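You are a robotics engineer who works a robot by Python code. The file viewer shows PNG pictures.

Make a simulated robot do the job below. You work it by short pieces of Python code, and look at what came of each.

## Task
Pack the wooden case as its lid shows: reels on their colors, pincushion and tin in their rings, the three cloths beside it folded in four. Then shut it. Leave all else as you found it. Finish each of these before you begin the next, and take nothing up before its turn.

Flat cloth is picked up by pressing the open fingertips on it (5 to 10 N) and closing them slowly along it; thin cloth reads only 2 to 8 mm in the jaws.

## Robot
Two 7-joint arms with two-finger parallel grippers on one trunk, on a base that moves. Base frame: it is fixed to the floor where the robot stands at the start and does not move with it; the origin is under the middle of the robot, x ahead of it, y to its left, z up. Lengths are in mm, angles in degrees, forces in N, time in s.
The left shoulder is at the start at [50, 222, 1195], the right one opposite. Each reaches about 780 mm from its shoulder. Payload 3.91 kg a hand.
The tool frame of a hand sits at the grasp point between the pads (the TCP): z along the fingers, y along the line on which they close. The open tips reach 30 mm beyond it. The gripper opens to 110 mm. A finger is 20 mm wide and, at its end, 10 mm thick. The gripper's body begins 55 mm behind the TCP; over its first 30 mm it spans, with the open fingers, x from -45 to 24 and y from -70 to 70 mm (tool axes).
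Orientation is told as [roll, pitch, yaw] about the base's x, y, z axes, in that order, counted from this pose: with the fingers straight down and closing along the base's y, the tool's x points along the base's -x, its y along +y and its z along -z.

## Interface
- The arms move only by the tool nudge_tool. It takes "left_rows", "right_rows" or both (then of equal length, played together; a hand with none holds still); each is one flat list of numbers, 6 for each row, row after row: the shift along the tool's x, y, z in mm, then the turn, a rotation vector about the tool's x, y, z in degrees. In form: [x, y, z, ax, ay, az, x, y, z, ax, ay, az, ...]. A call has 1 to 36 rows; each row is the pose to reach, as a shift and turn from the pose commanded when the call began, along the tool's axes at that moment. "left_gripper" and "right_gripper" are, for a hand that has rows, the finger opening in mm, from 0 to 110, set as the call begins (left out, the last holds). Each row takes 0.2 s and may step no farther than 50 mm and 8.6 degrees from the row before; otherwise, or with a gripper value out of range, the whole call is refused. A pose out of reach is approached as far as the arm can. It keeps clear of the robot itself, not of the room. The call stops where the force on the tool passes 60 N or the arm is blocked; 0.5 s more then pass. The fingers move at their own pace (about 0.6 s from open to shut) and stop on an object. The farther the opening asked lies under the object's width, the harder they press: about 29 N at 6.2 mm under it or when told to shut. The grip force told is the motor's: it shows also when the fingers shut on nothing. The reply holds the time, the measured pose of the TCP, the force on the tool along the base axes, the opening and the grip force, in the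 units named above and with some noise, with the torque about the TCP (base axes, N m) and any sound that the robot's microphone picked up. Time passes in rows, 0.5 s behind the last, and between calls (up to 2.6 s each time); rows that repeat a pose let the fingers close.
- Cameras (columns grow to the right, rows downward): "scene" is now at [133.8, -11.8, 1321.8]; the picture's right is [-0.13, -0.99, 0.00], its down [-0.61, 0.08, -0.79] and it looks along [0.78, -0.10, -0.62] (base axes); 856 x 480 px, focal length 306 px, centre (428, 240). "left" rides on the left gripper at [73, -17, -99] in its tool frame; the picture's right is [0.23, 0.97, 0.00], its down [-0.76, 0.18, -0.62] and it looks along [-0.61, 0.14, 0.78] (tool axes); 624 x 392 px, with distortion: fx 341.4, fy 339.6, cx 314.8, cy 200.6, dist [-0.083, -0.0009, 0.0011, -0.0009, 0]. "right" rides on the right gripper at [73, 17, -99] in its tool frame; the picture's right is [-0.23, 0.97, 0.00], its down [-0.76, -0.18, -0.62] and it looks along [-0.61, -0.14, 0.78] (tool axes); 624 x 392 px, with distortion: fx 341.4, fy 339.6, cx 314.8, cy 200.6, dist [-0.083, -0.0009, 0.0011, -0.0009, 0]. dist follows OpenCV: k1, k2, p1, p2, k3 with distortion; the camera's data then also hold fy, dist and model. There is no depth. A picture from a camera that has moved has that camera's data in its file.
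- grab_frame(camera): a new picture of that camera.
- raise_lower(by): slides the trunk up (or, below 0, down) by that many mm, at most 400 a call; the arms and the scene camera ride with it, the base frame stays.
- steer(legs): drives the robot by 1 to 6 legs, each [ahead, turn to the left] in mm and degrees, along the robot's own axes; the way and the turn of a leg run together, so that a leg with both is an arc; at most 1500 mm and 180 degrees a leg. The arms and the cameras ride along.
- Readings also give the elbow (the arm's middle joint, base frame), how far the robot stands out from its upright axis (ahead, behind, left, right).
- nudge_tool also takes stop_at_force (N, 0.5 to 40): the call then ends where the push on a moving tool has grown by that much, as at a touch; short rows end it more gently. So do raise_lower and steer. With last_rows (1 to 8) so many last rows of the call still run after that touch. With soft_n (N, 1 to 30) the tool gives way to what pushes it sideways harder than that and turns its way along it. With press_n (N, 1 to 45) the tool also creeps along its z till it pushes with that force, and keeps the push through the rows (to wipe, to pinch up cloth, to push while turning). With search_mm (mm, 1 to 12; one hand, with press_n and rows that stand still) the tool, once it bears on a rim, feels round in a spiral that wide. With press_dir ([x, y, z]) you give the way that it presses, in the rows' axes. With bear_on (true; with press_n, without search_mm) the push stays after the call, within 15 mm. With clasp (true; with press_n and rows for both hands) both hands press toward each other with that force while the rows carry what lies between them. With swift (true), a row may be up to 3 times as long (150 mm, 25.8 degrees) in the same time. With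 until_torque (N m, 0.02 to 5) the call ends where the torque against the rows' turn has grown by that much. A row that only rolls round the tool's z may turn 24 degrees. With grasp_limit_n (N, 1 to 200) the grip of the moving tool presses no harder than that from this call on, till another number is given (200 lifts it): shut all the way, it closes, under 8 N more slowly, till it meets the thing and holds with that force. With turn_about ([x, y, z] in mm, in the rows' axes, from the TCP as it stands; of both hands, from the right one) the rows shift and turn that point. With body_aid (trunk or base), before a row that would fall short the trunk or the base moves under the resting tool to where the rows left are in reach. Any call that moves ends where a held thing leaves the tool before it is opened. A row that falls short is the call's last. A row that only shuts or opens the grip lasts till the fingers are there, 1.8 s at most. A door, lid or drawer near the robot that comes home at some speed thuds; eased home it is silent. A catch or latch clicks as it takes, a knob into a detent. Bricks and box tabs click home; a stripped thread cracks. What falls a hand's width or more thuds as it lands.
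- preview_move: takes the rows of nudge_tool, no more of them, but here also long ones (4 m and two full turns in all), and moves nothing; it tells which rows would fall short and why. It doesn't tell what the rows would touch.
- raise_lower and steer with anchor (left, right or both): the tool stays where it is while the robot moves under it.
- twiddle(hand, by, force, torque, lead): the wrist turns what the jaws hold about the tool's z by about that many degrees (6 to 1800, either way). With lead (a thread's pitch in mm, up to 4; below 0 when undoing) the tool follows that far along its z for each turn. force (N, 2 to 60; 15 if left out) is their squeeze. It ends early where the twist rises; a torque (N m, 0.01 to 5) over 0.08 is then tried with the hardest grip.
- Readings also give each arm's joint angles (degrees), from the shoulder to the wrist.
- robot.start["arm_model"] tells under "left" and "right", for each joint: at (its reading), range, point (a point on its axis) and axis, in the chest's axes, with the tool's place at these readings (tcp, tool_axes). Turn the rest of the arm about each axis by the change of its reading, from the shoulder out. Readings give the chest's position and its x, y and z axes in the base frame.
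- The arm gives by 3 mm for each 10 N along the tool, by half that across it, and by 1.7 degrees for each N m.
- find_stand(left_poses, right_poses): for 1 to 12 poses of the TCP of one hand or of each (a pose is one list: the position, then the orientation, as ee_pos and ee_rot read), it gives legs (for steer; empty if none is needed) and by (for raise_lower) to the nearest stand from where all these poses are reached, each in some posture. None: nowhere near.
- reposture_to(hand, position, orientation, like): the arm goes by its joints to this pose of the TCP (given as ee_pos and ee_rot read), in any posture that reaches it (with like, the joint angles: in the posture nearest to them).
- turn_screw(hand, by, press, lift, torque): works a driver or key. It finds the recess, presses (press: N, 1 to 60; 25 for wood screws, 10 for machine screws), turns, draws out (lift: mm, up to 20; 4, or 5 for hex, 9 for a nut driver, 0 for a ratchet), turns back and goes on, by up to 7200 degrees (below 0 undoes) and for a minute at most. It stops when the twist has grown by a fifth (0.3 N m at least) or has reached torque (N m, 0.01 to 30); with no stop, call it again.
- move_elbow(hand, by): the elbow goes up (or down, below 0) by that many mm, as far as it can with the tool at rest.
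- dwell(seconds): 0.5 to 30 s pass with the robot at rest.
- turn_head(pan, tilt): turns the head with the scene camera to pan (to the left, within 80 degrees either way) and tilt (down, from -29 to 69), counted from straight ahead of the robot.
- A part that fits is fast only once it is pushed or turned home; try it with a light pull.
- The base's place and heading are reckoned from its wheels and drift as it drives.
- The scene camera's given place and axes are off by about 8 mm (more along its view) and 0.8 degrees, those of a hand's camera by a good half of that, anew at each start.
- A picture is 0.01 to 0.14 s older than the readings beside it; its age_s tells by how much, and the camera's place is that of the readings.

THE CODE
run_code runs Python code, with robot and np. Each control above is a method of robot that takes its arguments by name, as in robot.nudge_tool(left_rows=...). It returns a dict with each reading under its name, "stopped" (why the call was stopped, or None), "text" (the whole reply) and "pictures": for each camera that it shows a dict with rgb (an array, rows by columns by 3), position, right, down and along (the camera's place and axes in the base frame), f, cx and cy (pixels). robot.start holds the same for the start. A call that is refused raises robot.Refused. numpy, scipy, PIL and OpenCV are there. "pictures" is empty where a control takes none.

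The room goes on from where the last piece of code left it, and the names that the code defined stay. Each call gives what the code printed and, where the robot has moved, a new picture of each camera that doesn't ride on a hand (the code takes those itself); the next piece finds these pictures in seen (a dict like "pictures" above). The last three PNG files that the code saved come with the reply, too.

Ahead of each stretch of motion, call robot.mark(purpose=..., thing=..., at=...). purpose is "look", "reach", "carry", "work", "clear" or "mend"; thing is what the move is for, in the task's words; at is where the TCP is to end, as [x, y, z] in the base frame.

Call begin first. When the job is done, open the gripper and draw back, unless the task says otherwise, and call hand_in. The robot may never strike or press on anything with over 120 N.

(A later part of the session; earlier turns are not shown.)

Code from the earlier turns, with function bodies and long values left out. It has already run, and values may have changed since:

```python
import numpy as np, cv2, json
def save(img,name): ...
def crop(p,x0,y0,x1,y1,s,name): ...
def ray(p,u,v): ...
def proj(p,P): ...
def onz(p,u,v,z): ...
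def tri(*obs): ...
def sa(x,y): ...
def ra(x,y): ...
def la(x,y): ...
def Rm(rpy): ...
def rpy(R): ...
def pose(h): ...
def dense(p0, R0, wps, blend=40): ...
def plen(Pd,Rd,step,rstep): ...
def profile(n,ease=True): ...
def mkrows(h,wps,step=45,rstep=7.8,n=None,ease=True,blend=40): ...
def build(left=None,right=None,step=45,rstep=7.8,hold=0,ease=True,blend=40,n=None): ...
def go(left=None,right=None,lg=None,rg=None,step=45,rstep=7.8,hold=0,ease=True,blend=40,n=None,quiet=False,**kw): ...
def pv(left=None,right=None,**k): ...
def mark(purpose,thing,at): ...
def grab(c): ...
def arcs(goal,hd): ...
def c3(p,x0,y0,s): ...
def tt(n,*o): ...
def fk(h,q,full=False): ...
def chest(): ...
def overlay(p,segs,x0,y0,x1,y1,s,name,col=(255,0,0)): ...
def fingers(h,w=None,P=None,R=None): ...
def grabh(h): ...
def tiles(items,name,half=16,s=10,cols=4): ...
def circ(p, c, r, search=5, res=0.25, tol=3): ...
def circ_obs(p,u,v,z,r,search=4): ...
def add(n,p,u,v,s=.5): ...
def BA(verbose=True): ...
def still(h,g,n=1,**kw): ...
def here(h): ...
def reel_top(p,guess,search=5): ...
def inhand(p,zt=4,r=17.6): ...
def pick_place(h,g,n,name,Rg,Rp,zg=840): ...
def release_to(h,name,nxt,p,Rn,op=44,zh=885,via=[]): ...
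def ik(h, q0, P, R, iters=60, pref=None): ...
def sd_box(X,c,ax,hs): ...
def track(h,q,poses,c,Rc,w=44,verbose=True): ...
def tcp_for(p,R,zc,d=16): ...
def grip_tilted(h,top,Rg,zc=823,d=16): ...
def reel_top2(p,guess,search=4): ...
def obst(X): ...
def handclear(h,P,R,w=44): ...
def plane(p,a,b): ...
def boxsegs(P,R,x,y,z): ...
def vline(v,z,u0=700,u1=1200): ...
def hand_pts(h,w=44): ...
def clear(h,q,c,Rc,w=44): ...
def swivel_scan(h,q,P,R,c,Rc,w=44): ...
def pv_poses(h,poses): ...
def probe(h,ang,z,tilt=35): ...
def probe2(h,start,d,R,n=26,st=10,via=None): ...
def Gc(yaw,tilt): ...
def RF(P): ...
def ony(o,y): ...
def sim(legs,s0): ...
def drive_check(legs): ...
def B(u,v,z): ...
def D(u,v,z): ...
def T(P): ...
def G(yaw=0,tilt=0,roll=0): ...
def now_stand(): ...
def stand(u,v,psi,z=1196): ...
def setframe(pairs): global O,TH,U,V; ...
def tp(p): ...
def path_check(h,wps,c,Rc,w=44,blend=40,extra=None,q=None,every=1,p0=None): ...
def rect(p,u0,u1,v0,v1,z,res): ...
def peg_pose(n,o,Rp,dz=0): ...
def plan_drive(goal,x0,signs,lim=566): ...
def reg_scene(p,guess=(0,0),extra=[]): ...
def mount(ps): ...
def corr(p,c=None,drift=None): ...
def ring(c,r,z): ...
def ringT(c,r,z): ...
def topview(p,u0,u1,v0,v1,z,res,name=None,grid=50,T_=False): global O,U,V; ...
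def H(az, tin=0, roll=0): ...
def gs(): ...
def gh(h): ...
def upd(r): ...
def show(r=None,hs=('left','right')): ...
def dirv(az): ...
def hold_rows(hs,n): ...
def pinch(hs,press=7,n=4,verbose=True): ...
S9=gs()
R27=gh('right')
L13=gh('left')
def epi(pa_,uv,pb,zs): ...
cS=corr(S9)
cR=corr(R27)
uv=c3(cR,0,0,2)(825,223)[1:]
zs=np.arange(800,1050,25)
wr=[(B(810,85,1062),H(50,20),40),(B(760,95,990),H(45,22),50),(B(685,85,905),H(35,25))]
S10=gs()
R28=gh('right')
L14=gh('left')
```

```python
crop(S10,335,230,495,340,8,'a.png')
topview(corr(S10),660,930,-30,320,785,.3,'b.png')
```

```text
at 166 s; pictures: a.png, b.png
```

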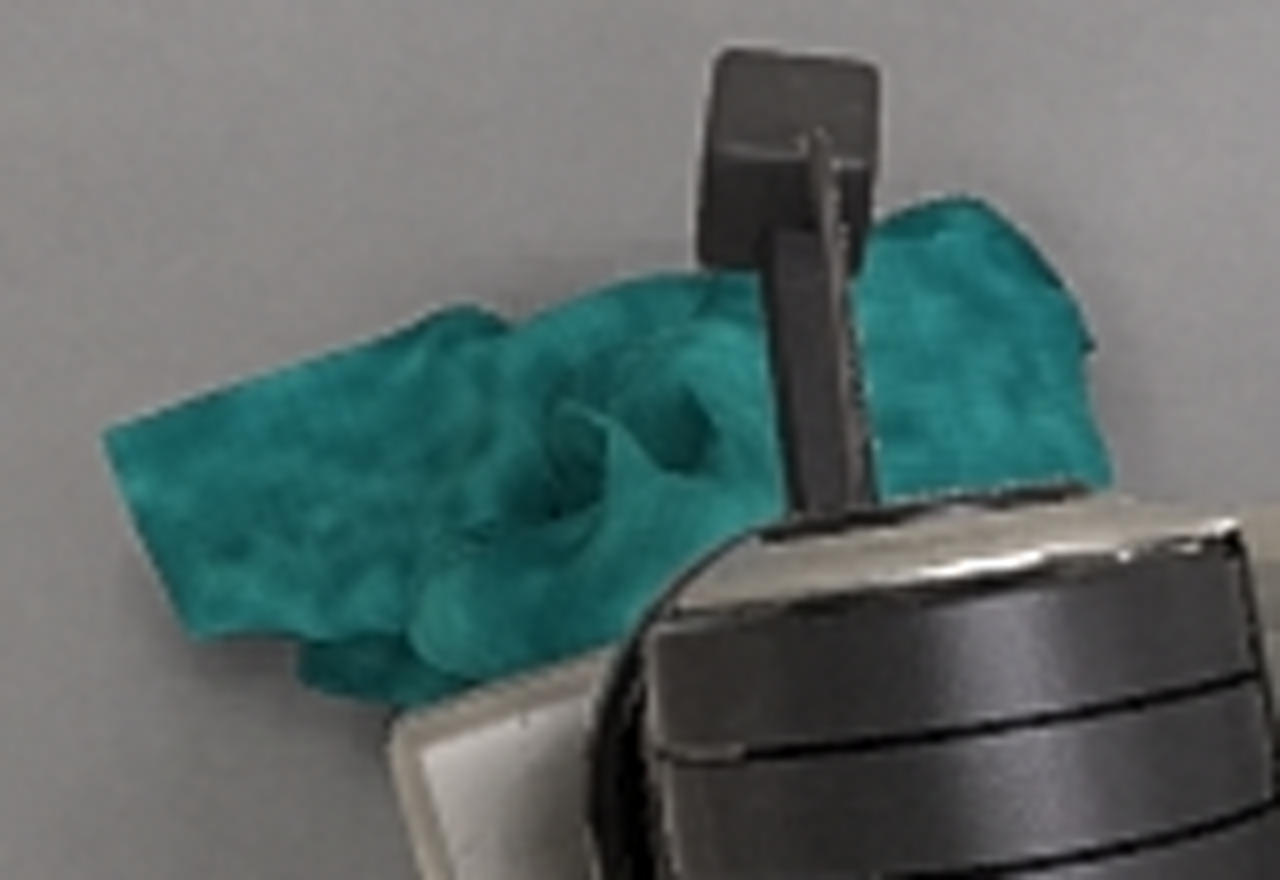

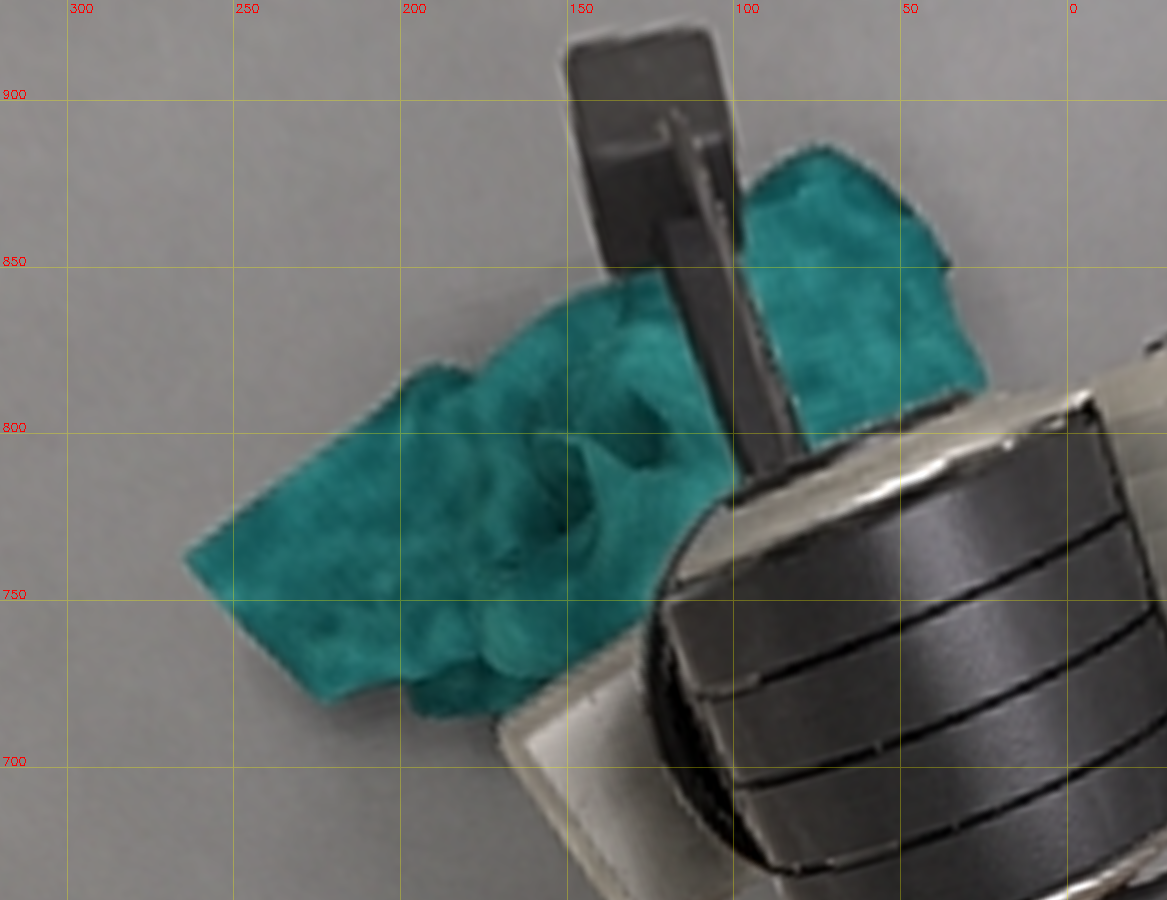

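```python
wl=[(B(900,150,980),H(-20,10),60),(B(872,58,880),H(0,0))]; pv(left=wl)
mark('reach','teal cloth, second corner',B(865,55,811))
r=go(left=wl,lg=36)
L15=gh('left'); crop(L15,0,0,624,392,2,'a.png'); topview(corr(L15),740,930,-20,190,785,.2,'b.png',25)
```

```text
every row is in reach
left uvz [872.2  58.4 879.7] F [ 0.2  1.  -1.6] w 35.5 g 0.1 elb [ 781.  317. 1159.] q [79, 26, -103, 90, -101, 73, 75]
t 168.5 chest z 1217.9
at 168 s; pictures: scene, a.png, b.png
```

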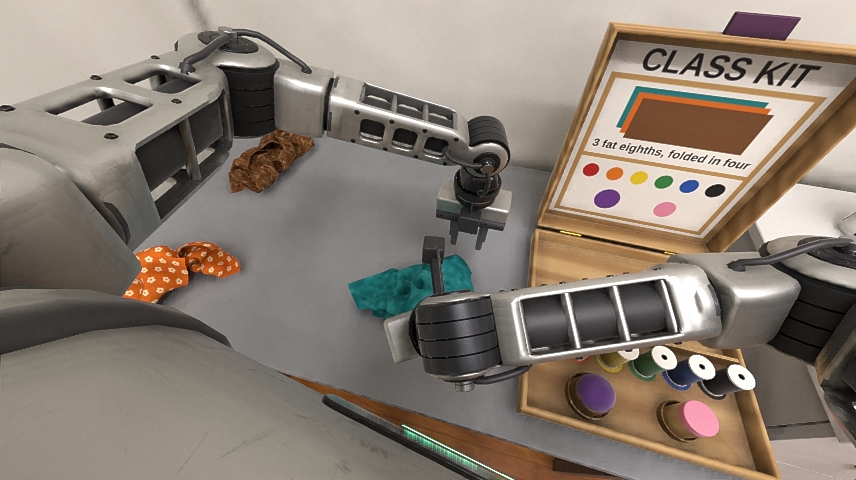

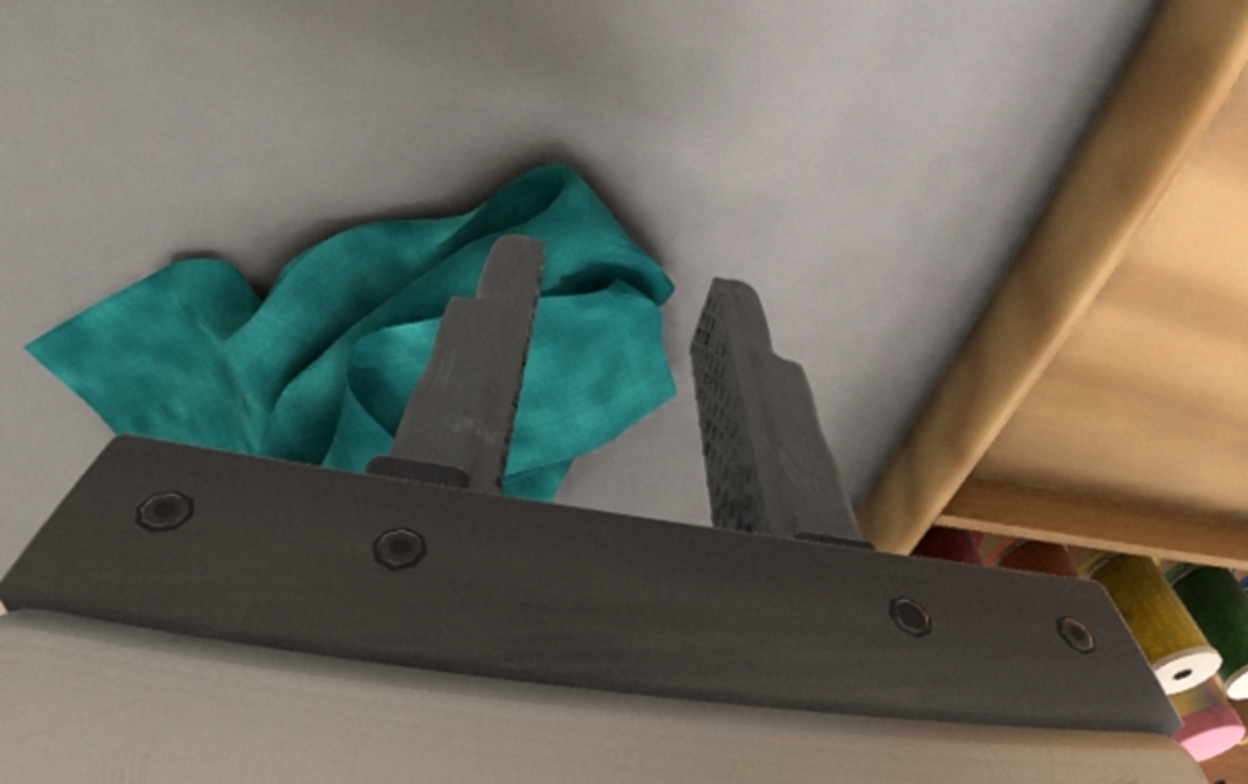

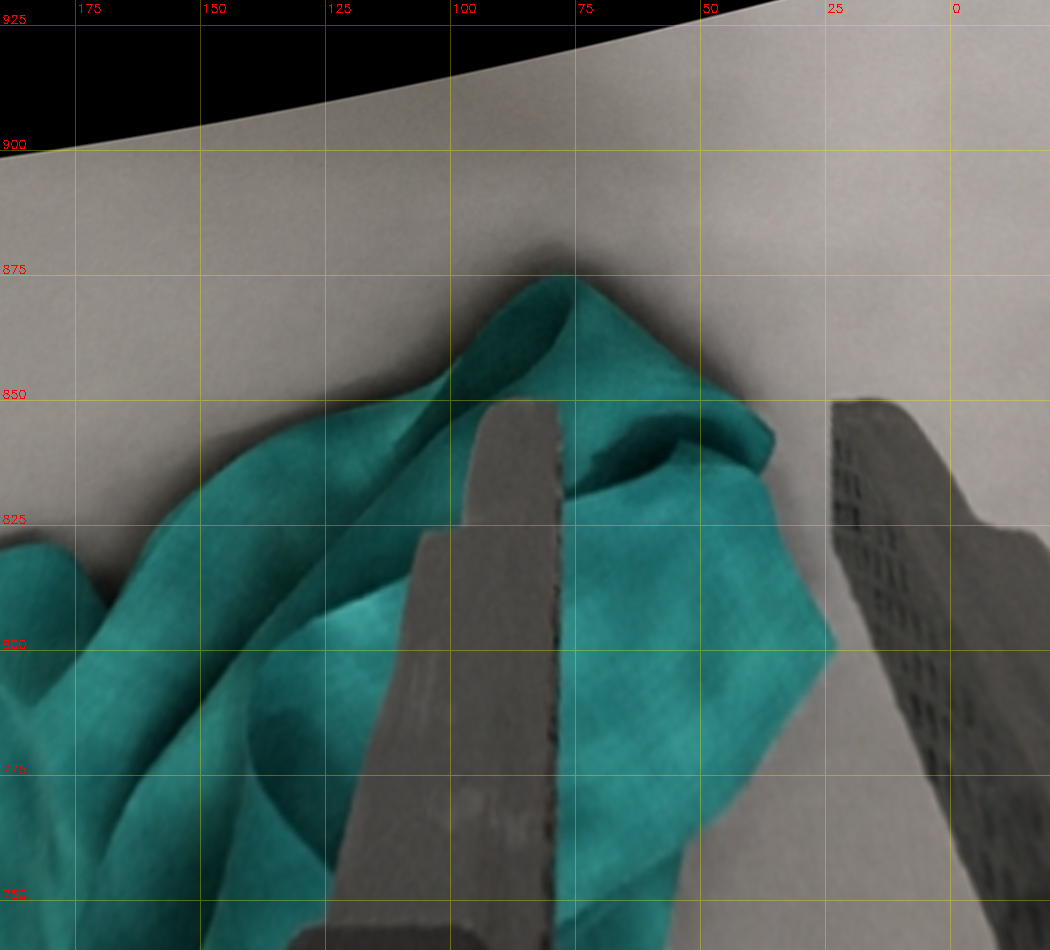

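```python
R29=gh('right'); S11=gs()
crop(L15,220,70,360,260,7,'a.png'); crop(R29,300,0,520,140,6,'b.png')
P,e=tri(c3(corr(L15),0,0,2)(677,392),c3(corr(R29),0,0,2)(996,45)); print(T(P),e)
P,e=tri(c3(corr(L15),0,0,2)(677,392),c3(corr(S11),335,230,8)(1110,480)); print(T(P),e)
P,e=tri(c3(corr(L15),0,0,2)(674,288),c3(corr(S11),335,230,8)(1095,348)); print(T(P),e)
P,e=tri(c3(corr(L15),0,0,2)(25,347),c3(corr(S11),335,230,8)(103,435)); print('C',T(P),e)
```

```text
[806.9  24.2 792.3] [0.3, 0.3]
[809.6  25.2 795.9] [0.3, 0.3]
[846.4  35.6 791.6] [0.8, 0.8]
C [764.3 266.9 779.9] [0.1, 0.1]
at 168 s; pictures: a.png, b.png
```

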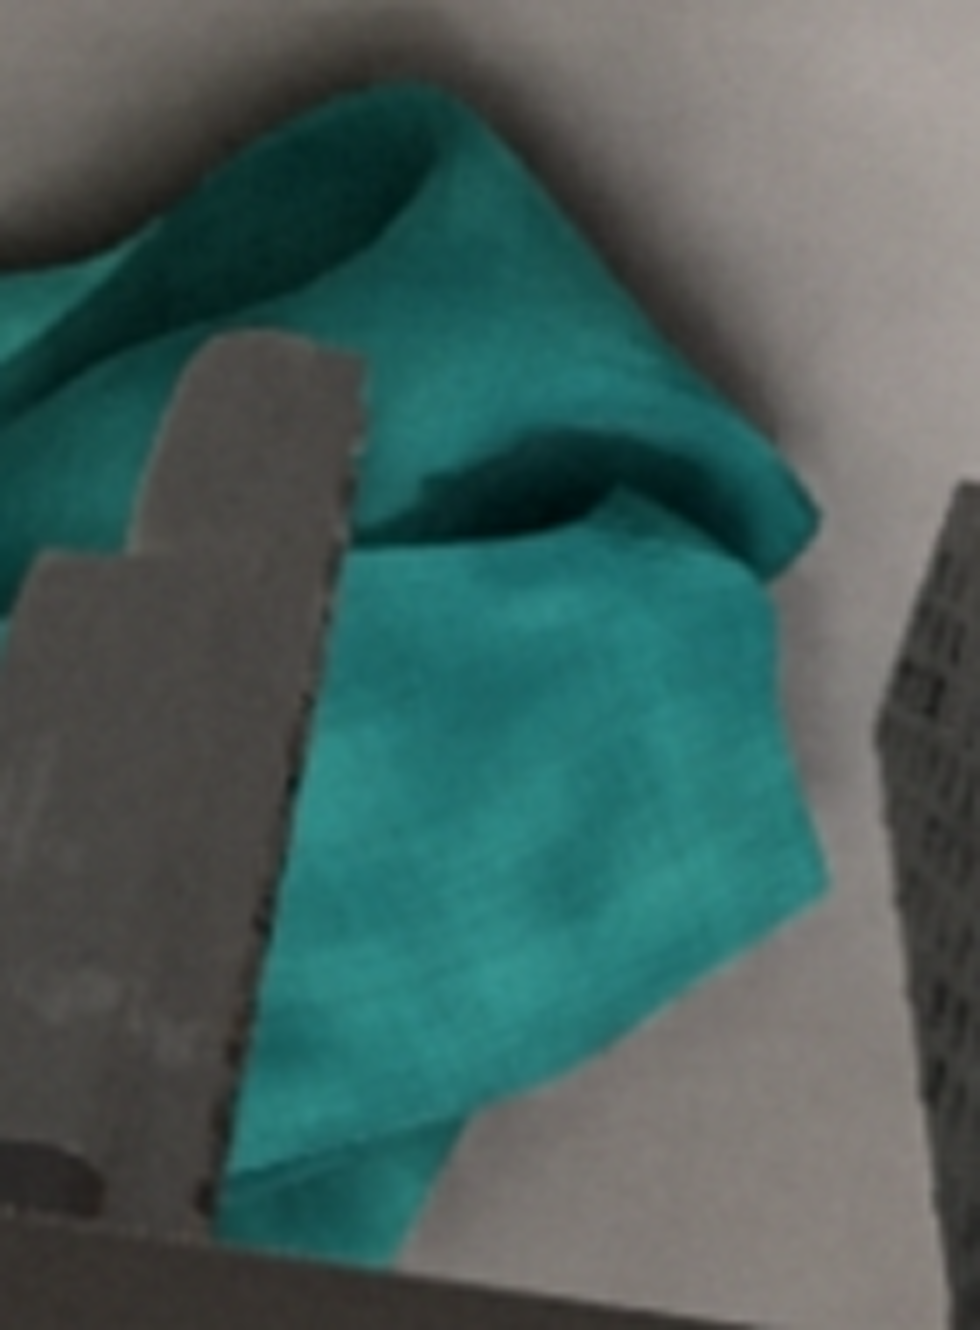

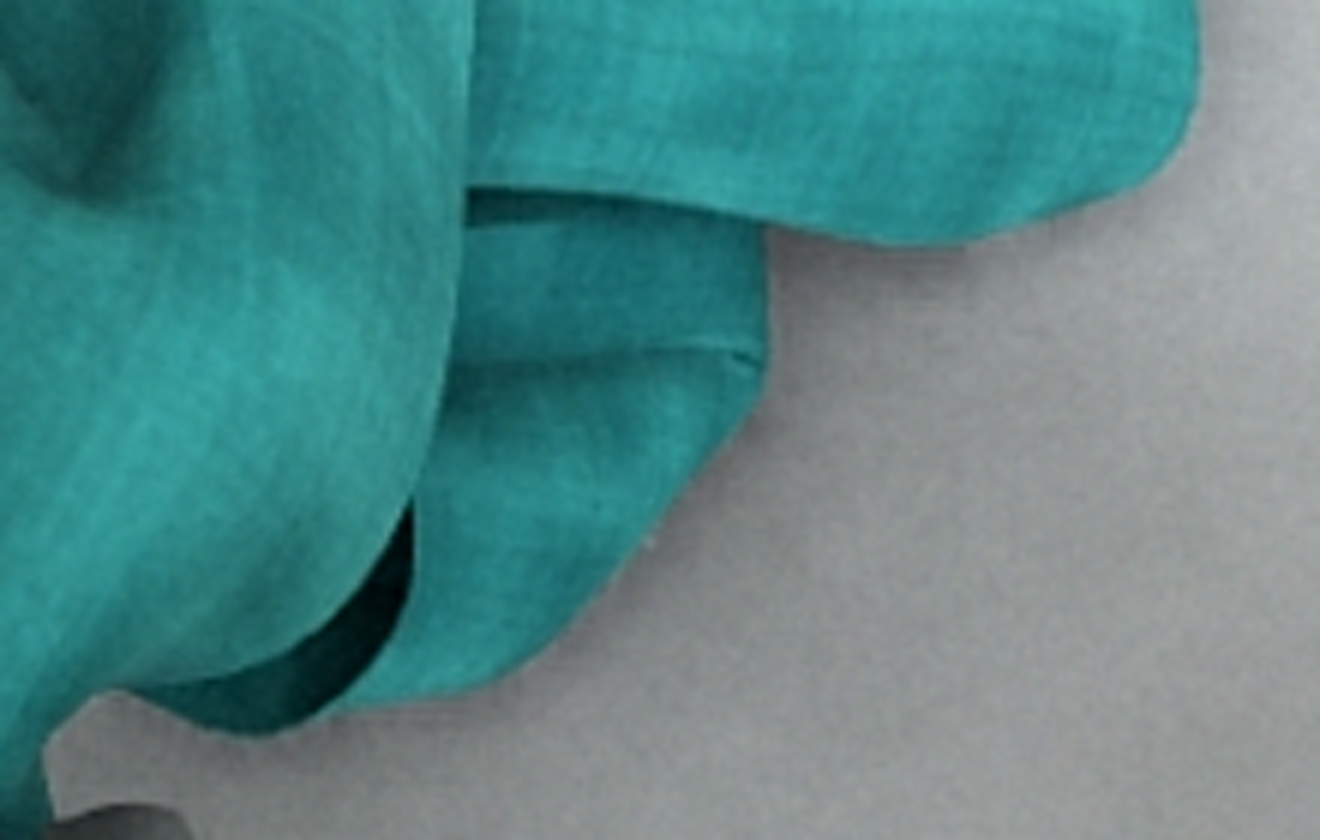

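```python
wr=[(B(740,70,1020),H(60,20),60),(B(770,10,1230),H(140,25))]
wl=[(B(880,200,960),H(-40,30),60),(B(790,340,1090),H(-85,80))]
pv(left=wl,right=wr); c,Rc=chest(); path_check('left',wl,c,Rc); path_check('right',wr,c,Rc)
```

```text
every row is in reach
  end q [  97.  101. -114.  100.  -11.   76. -104.] elbow [ 497.  540. 1204.]
  end q [ 98.  11. -65.  85. -59. 107. -61.] elbow [ 725. -274. 1269.]
at 168 s; pictures: scene
```

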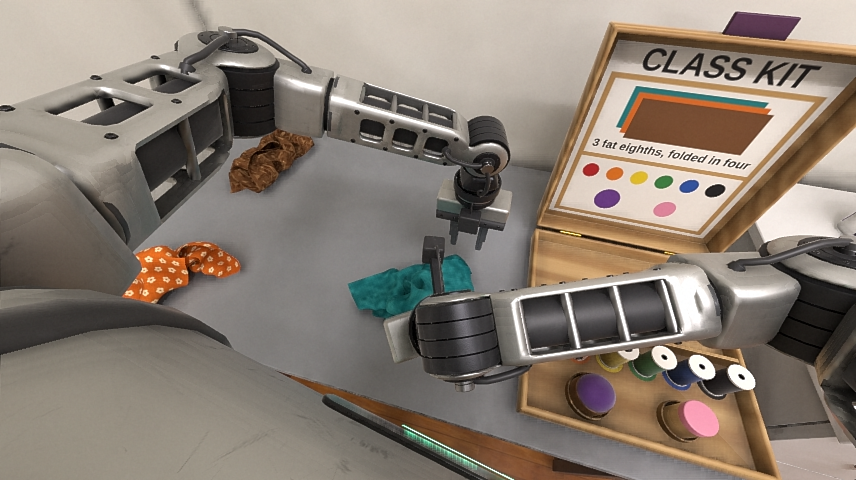

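```python
mark('mend','teal cloth, tucked corner',wr[-1][0])
r=go(left=wl,right=wr,lg=60)
S12=gs(); R30=gh('right'); L16=gh('left'); crop(R30,0,0,624,392,2,'a.png'); crop(L16,0,0,624,392,2,'b.png'); crop(S12,330,0,630,380,3,'c.png')
```

```text
left uvz [ 791.4  340.4 1090.4] F [-0.6  3.2 -0.5] w 59.5 g 0.0 elb [ 500.  540. 1207.] q [95, 101, -112, 100, -10, 76, -105]
right uvz [ 770.1    9.7 1229.9] F [-0.9  1.6 -2.1] w 1.9 g 6.6 elb [ 720. -279. 1283.] q [102, 12, -69, 85, -56, 104, -63]
t 172.3 chest z 1217.2
at 172 s; pictures: scene, a.png, b.png, c.png
```

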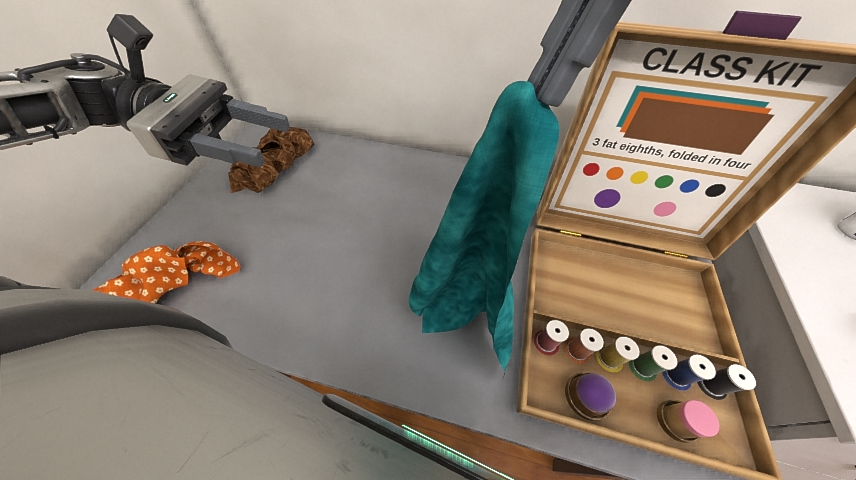

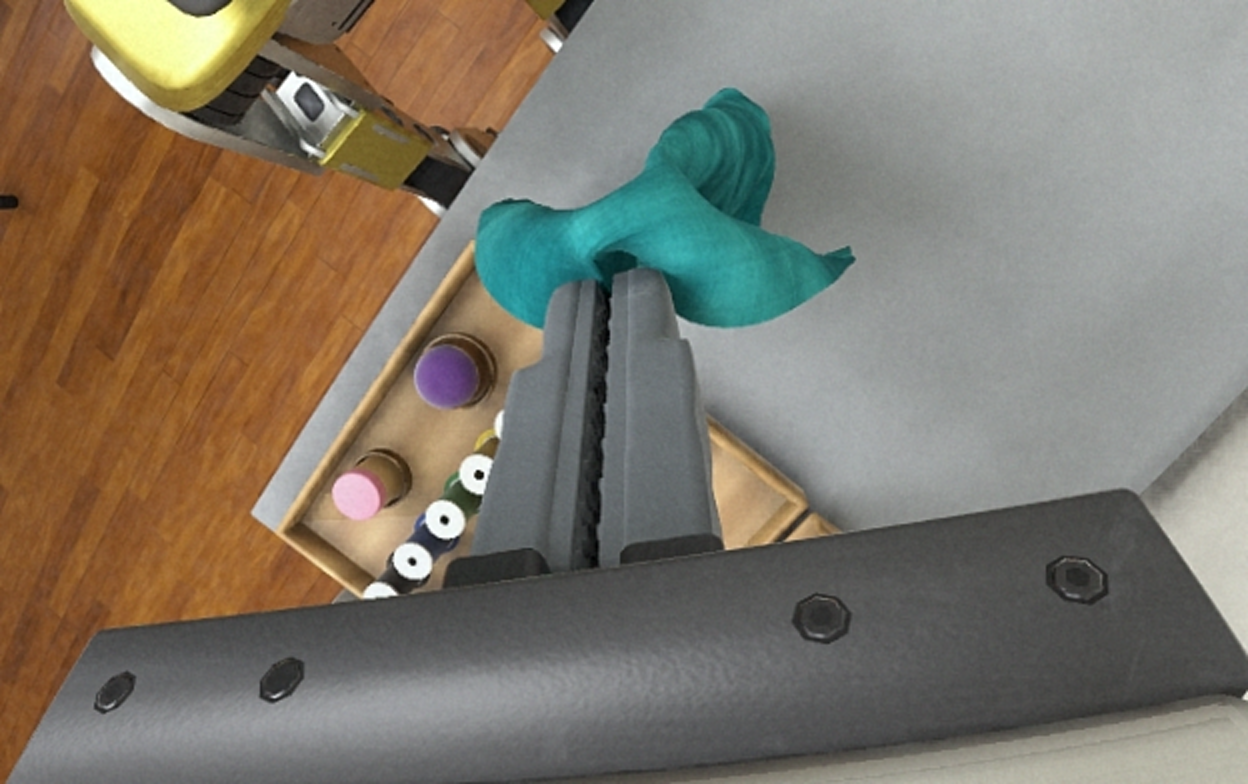

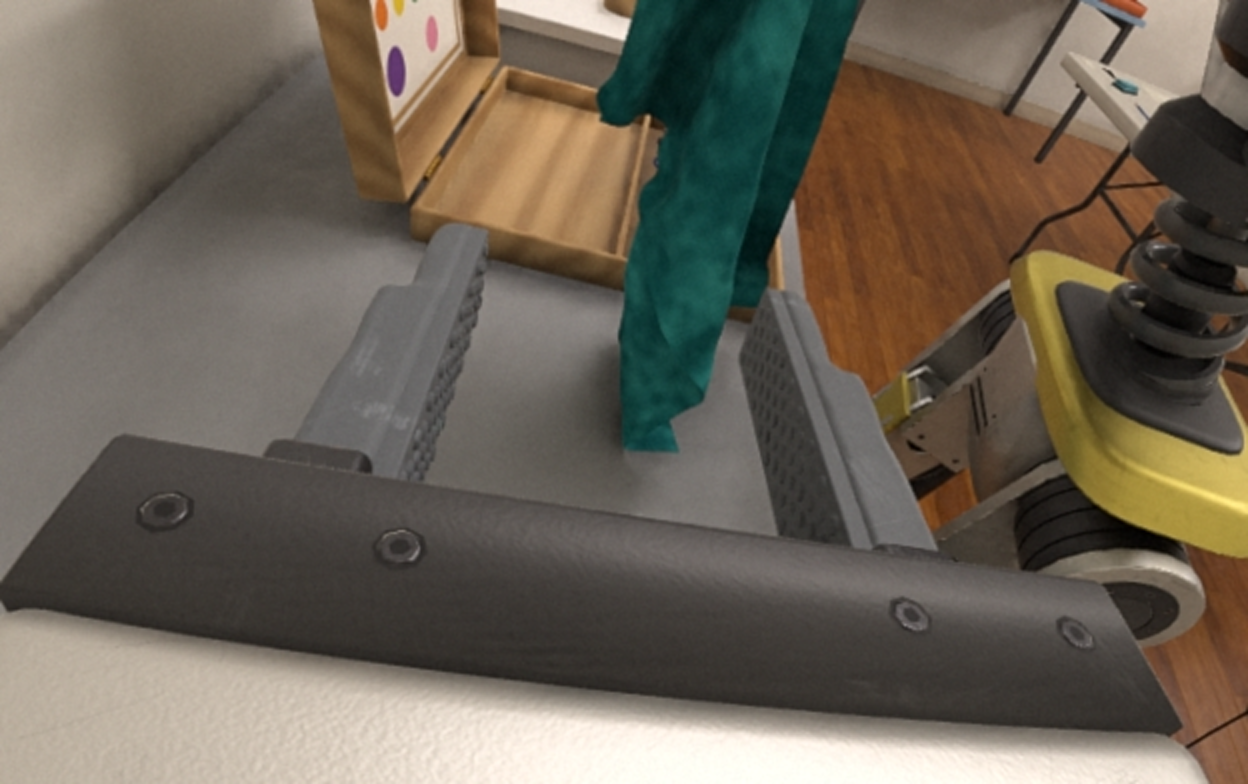

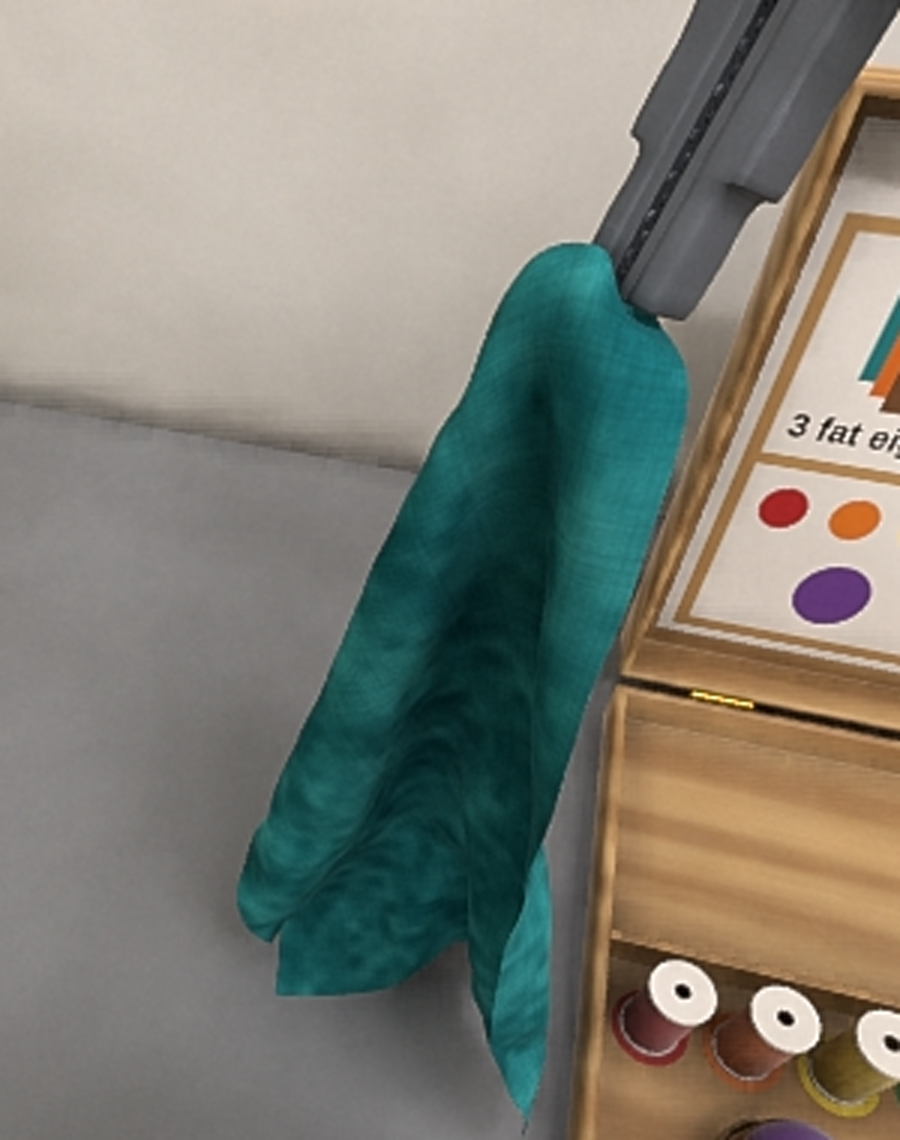

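```python
cS=corr(S12);cR=corr(R30);cL=corr(L16); s=c3(cS,330,0,3); l=c3(cL,0,0,2); rr_=c3(cR,0,0,2)
P,R=pose('right'); tipA=P+R[:,2]*30; print('A',T(tipA))
def t3(n,*o):
    P,e=tri(*o); print(n,T(P),e,'dist from A',np.linalg.norm(P-tipA).round()); return T(P)
t3('B1',l(607,122),rr_(850,247)); t3('B2',l(598,100),rr_(850,247)); t3('B3',l(598,100),rr_(855,259)); t3('B4',l(630,124),rr_(850,247))
t3('C',l(678,451),s(277,994)); t3('C2',l(623,448),s(237,905));t3('D',l(757,305),s(527,1125)); t3('D',l(730,305),s(527,1125))
crop(L16,270,0,440,240,5,'a.png'); crop(R30,320,90,450,180,8,'b.png')
```

```text
A [ 760.4   17.8 1202.7]
B1 [ 818.9   80.1 1013. ] [3.4, 3.4] dist from A 208.0
B2 [ 821.7   79.  1022.3] [0.9, 0.9] dist from A 200.0
B3 [ 824.5   76.5 1021.6] [1.7, 1.7] dist from A 201.0
B4 [ 812.5   80.1 1016.4] [9.1, 9.1] dist from A 203.0
C [711.   98.7 781.3] [0.8, 0.8] dist from A 432.0
C2 [752.7 132.2 807.5] [3.8, 3.8] dist from A 412.0
D [663.4 -45.5 827.1] [2.1, 2.1] dist from A 393.0
D [675.9 -52.9 808.8] [6.1, 6.1] dist from A 409.0
at 172 s; pictures: a.png, b.png
```

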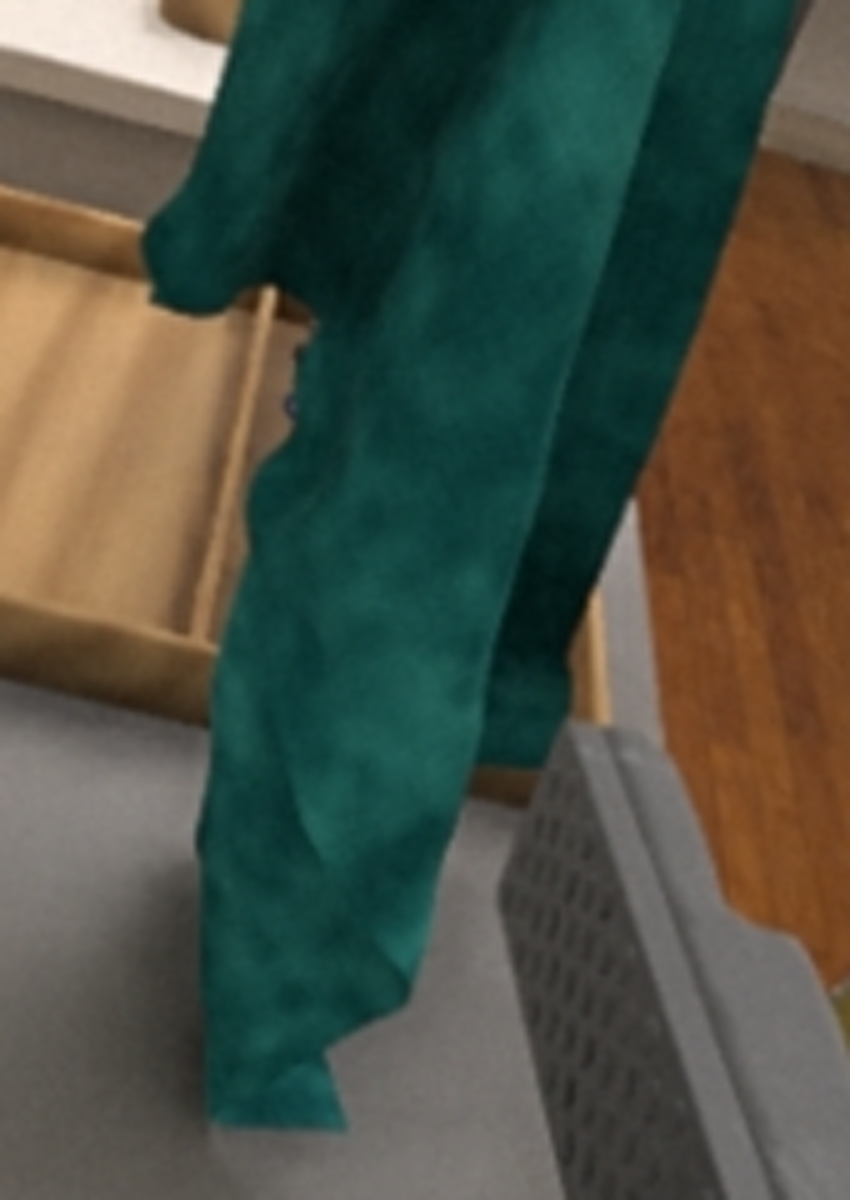

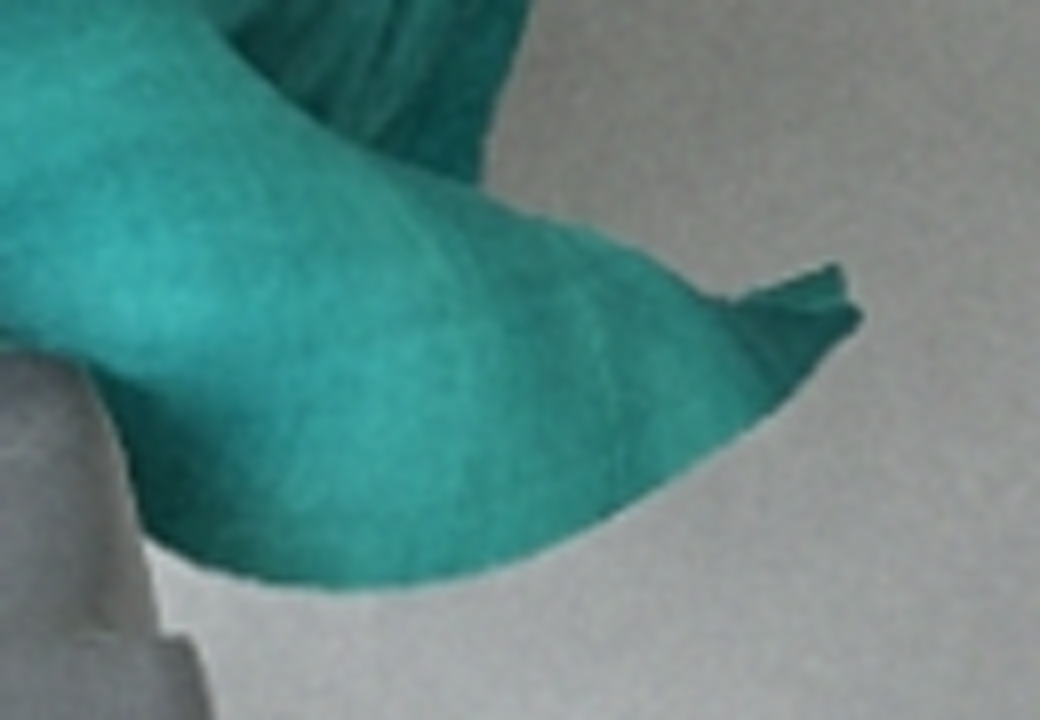

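```python
a=c3(cR,320,90,8)
for uv,z in[((835,265),1012),((730,300),1012),((862,315),1022),((770,410),1050),((560,550),1110)]: print(T(onz(*a(*uv),z)))
Bc=np.array([820.,81,1012]); hd=-128
Rl=H(hd,85); gp=Bc+[0,0,14]
Ph=B(*gp)-Rl[:,2]*55
wl=[(B(880,230,1050),H(-112,85),50),(Ph,Rl)]; pv(left=wl+[(B(*gp),Rl)])
mark('reach','teal cloth, second corner',B(*gp))
r=go(left=wl,lg=50)
S13=gs(); R31=gh('right'); L17=gh('left'); crop(R31,250,30,560,230,4,'a.png'); crop(L17,0,0,624,392,2,'b.png')
```

```text
[ 821.6   80.1 1012. ]
[ 814.8   69.2 1012. ]
[ 826.    76.7 1022. ]
[ 819.9   60.2 1050. ]
[ 802.8   36.5 1110. ]
every row is in reach
left uvz [ 853.5  124.2 1029.9] F [-3.2  4.9 -0.5] w 51.5 g 0.1 elb [ 751.  398. 1186.] q [85, 42, -116, 70, 1, 91, -120]
t 176.9 chest z 1216.4
at 177 s; pictures: scene, a.png, b.png
```

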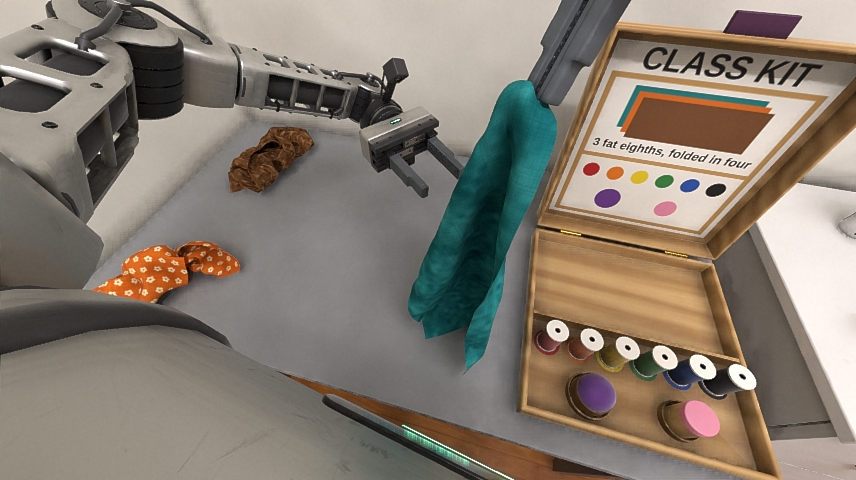

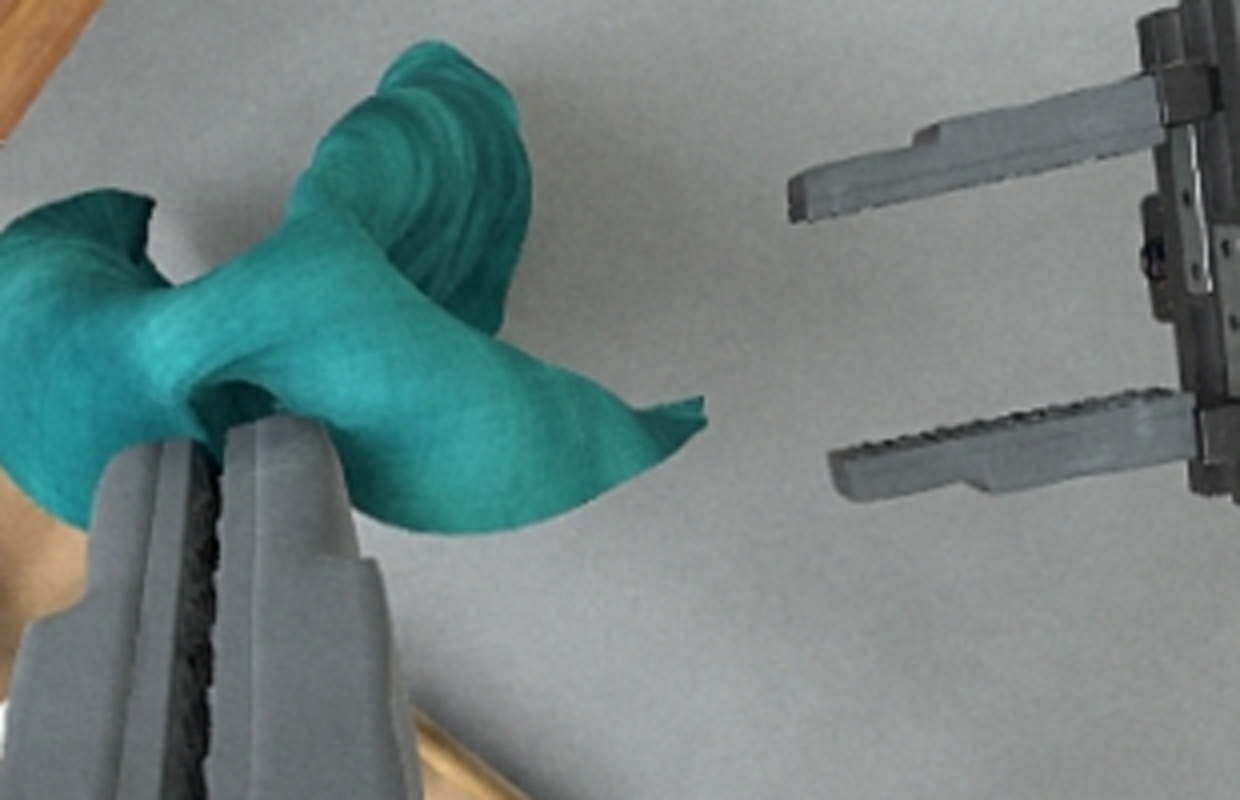

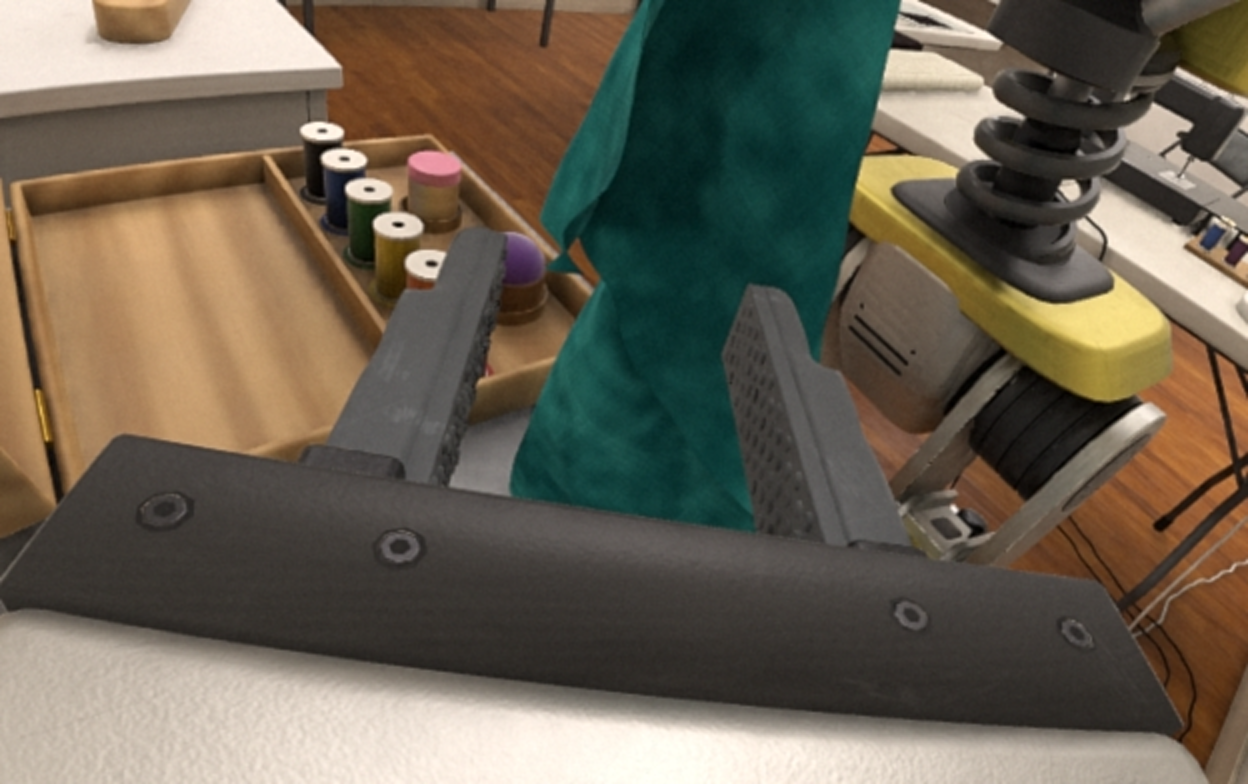

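```python
l=c3(corr(L17),0,0,2); a=c3(corr(R31),250,30,4)
b1=t3('tip',l(549,268),a(702,396)); b2=t3('kink',l(541,218),a(707,422))
crop(L17,250,50,340,170,8,'b.png')
```

```text
tip [ 829.3   73.5 1014.3] [4.9, 4.9] dist from A 208.0
kink [ 831.5   69.  1026.8] [4.5, 4.5] dist from A 197.0
at 177 s; pictures: b.png
```

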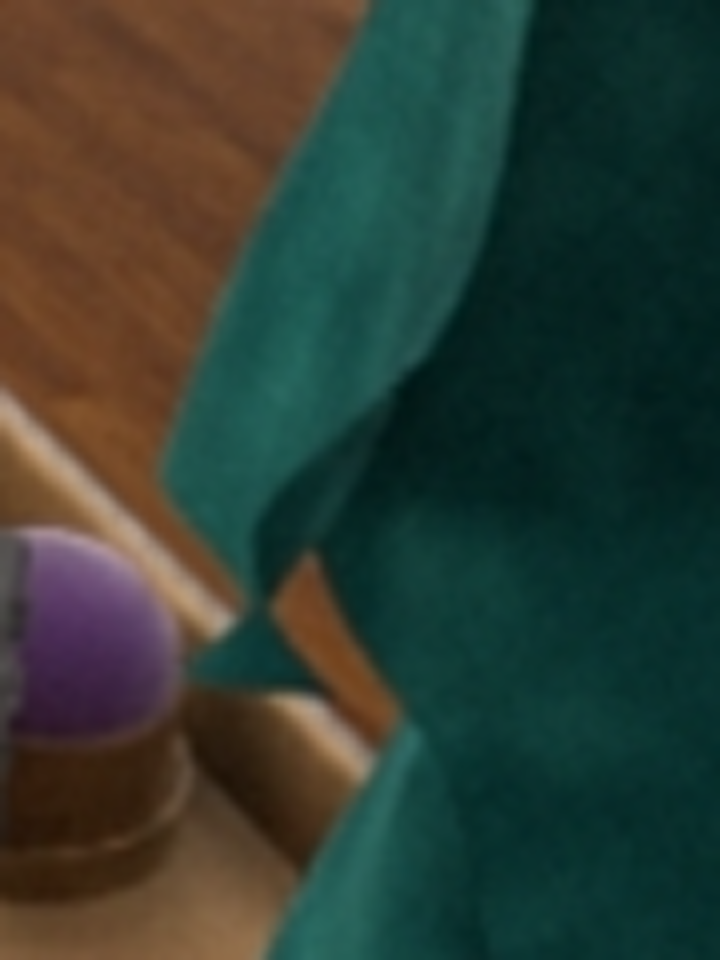

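```python
gp=np.array([824.,78,1026])
r=go(left=[(B(*gp),Rl)],step=22)
L18=gh('left'); crop(L18,170,40,470,290,3.5,'a.png')
still('left',0,grasp_limit_n=15); show(None,['left'])
L19=gh('left'); R32=gh('right'); crop(L19,170,40,470,290,3.5,'b.png'); crop(R32,250,30,560,230,4,'c.png')
```

```text
left uvz [ 824.1   78.2 1026. ] F [-3.6  4.2 -0.2] w 51.5 g 0.1 elb [ 753.  393. 1188.] q [85, 41, -117, 80, 1, 80, -120]
t 178.0 chest z 1217.4
left uvz [ 824.3   78.  1026.3] F [-3.3  4.2 -0.4] w 1.9 g 8.6 elb [ 753.  393. 1189.] q [85, 41, -117, 80, 1, 80, -120]
t 180.1 chest z 1217.4
at 180 s; pictures: scene, a.png, b.png, c.png
```

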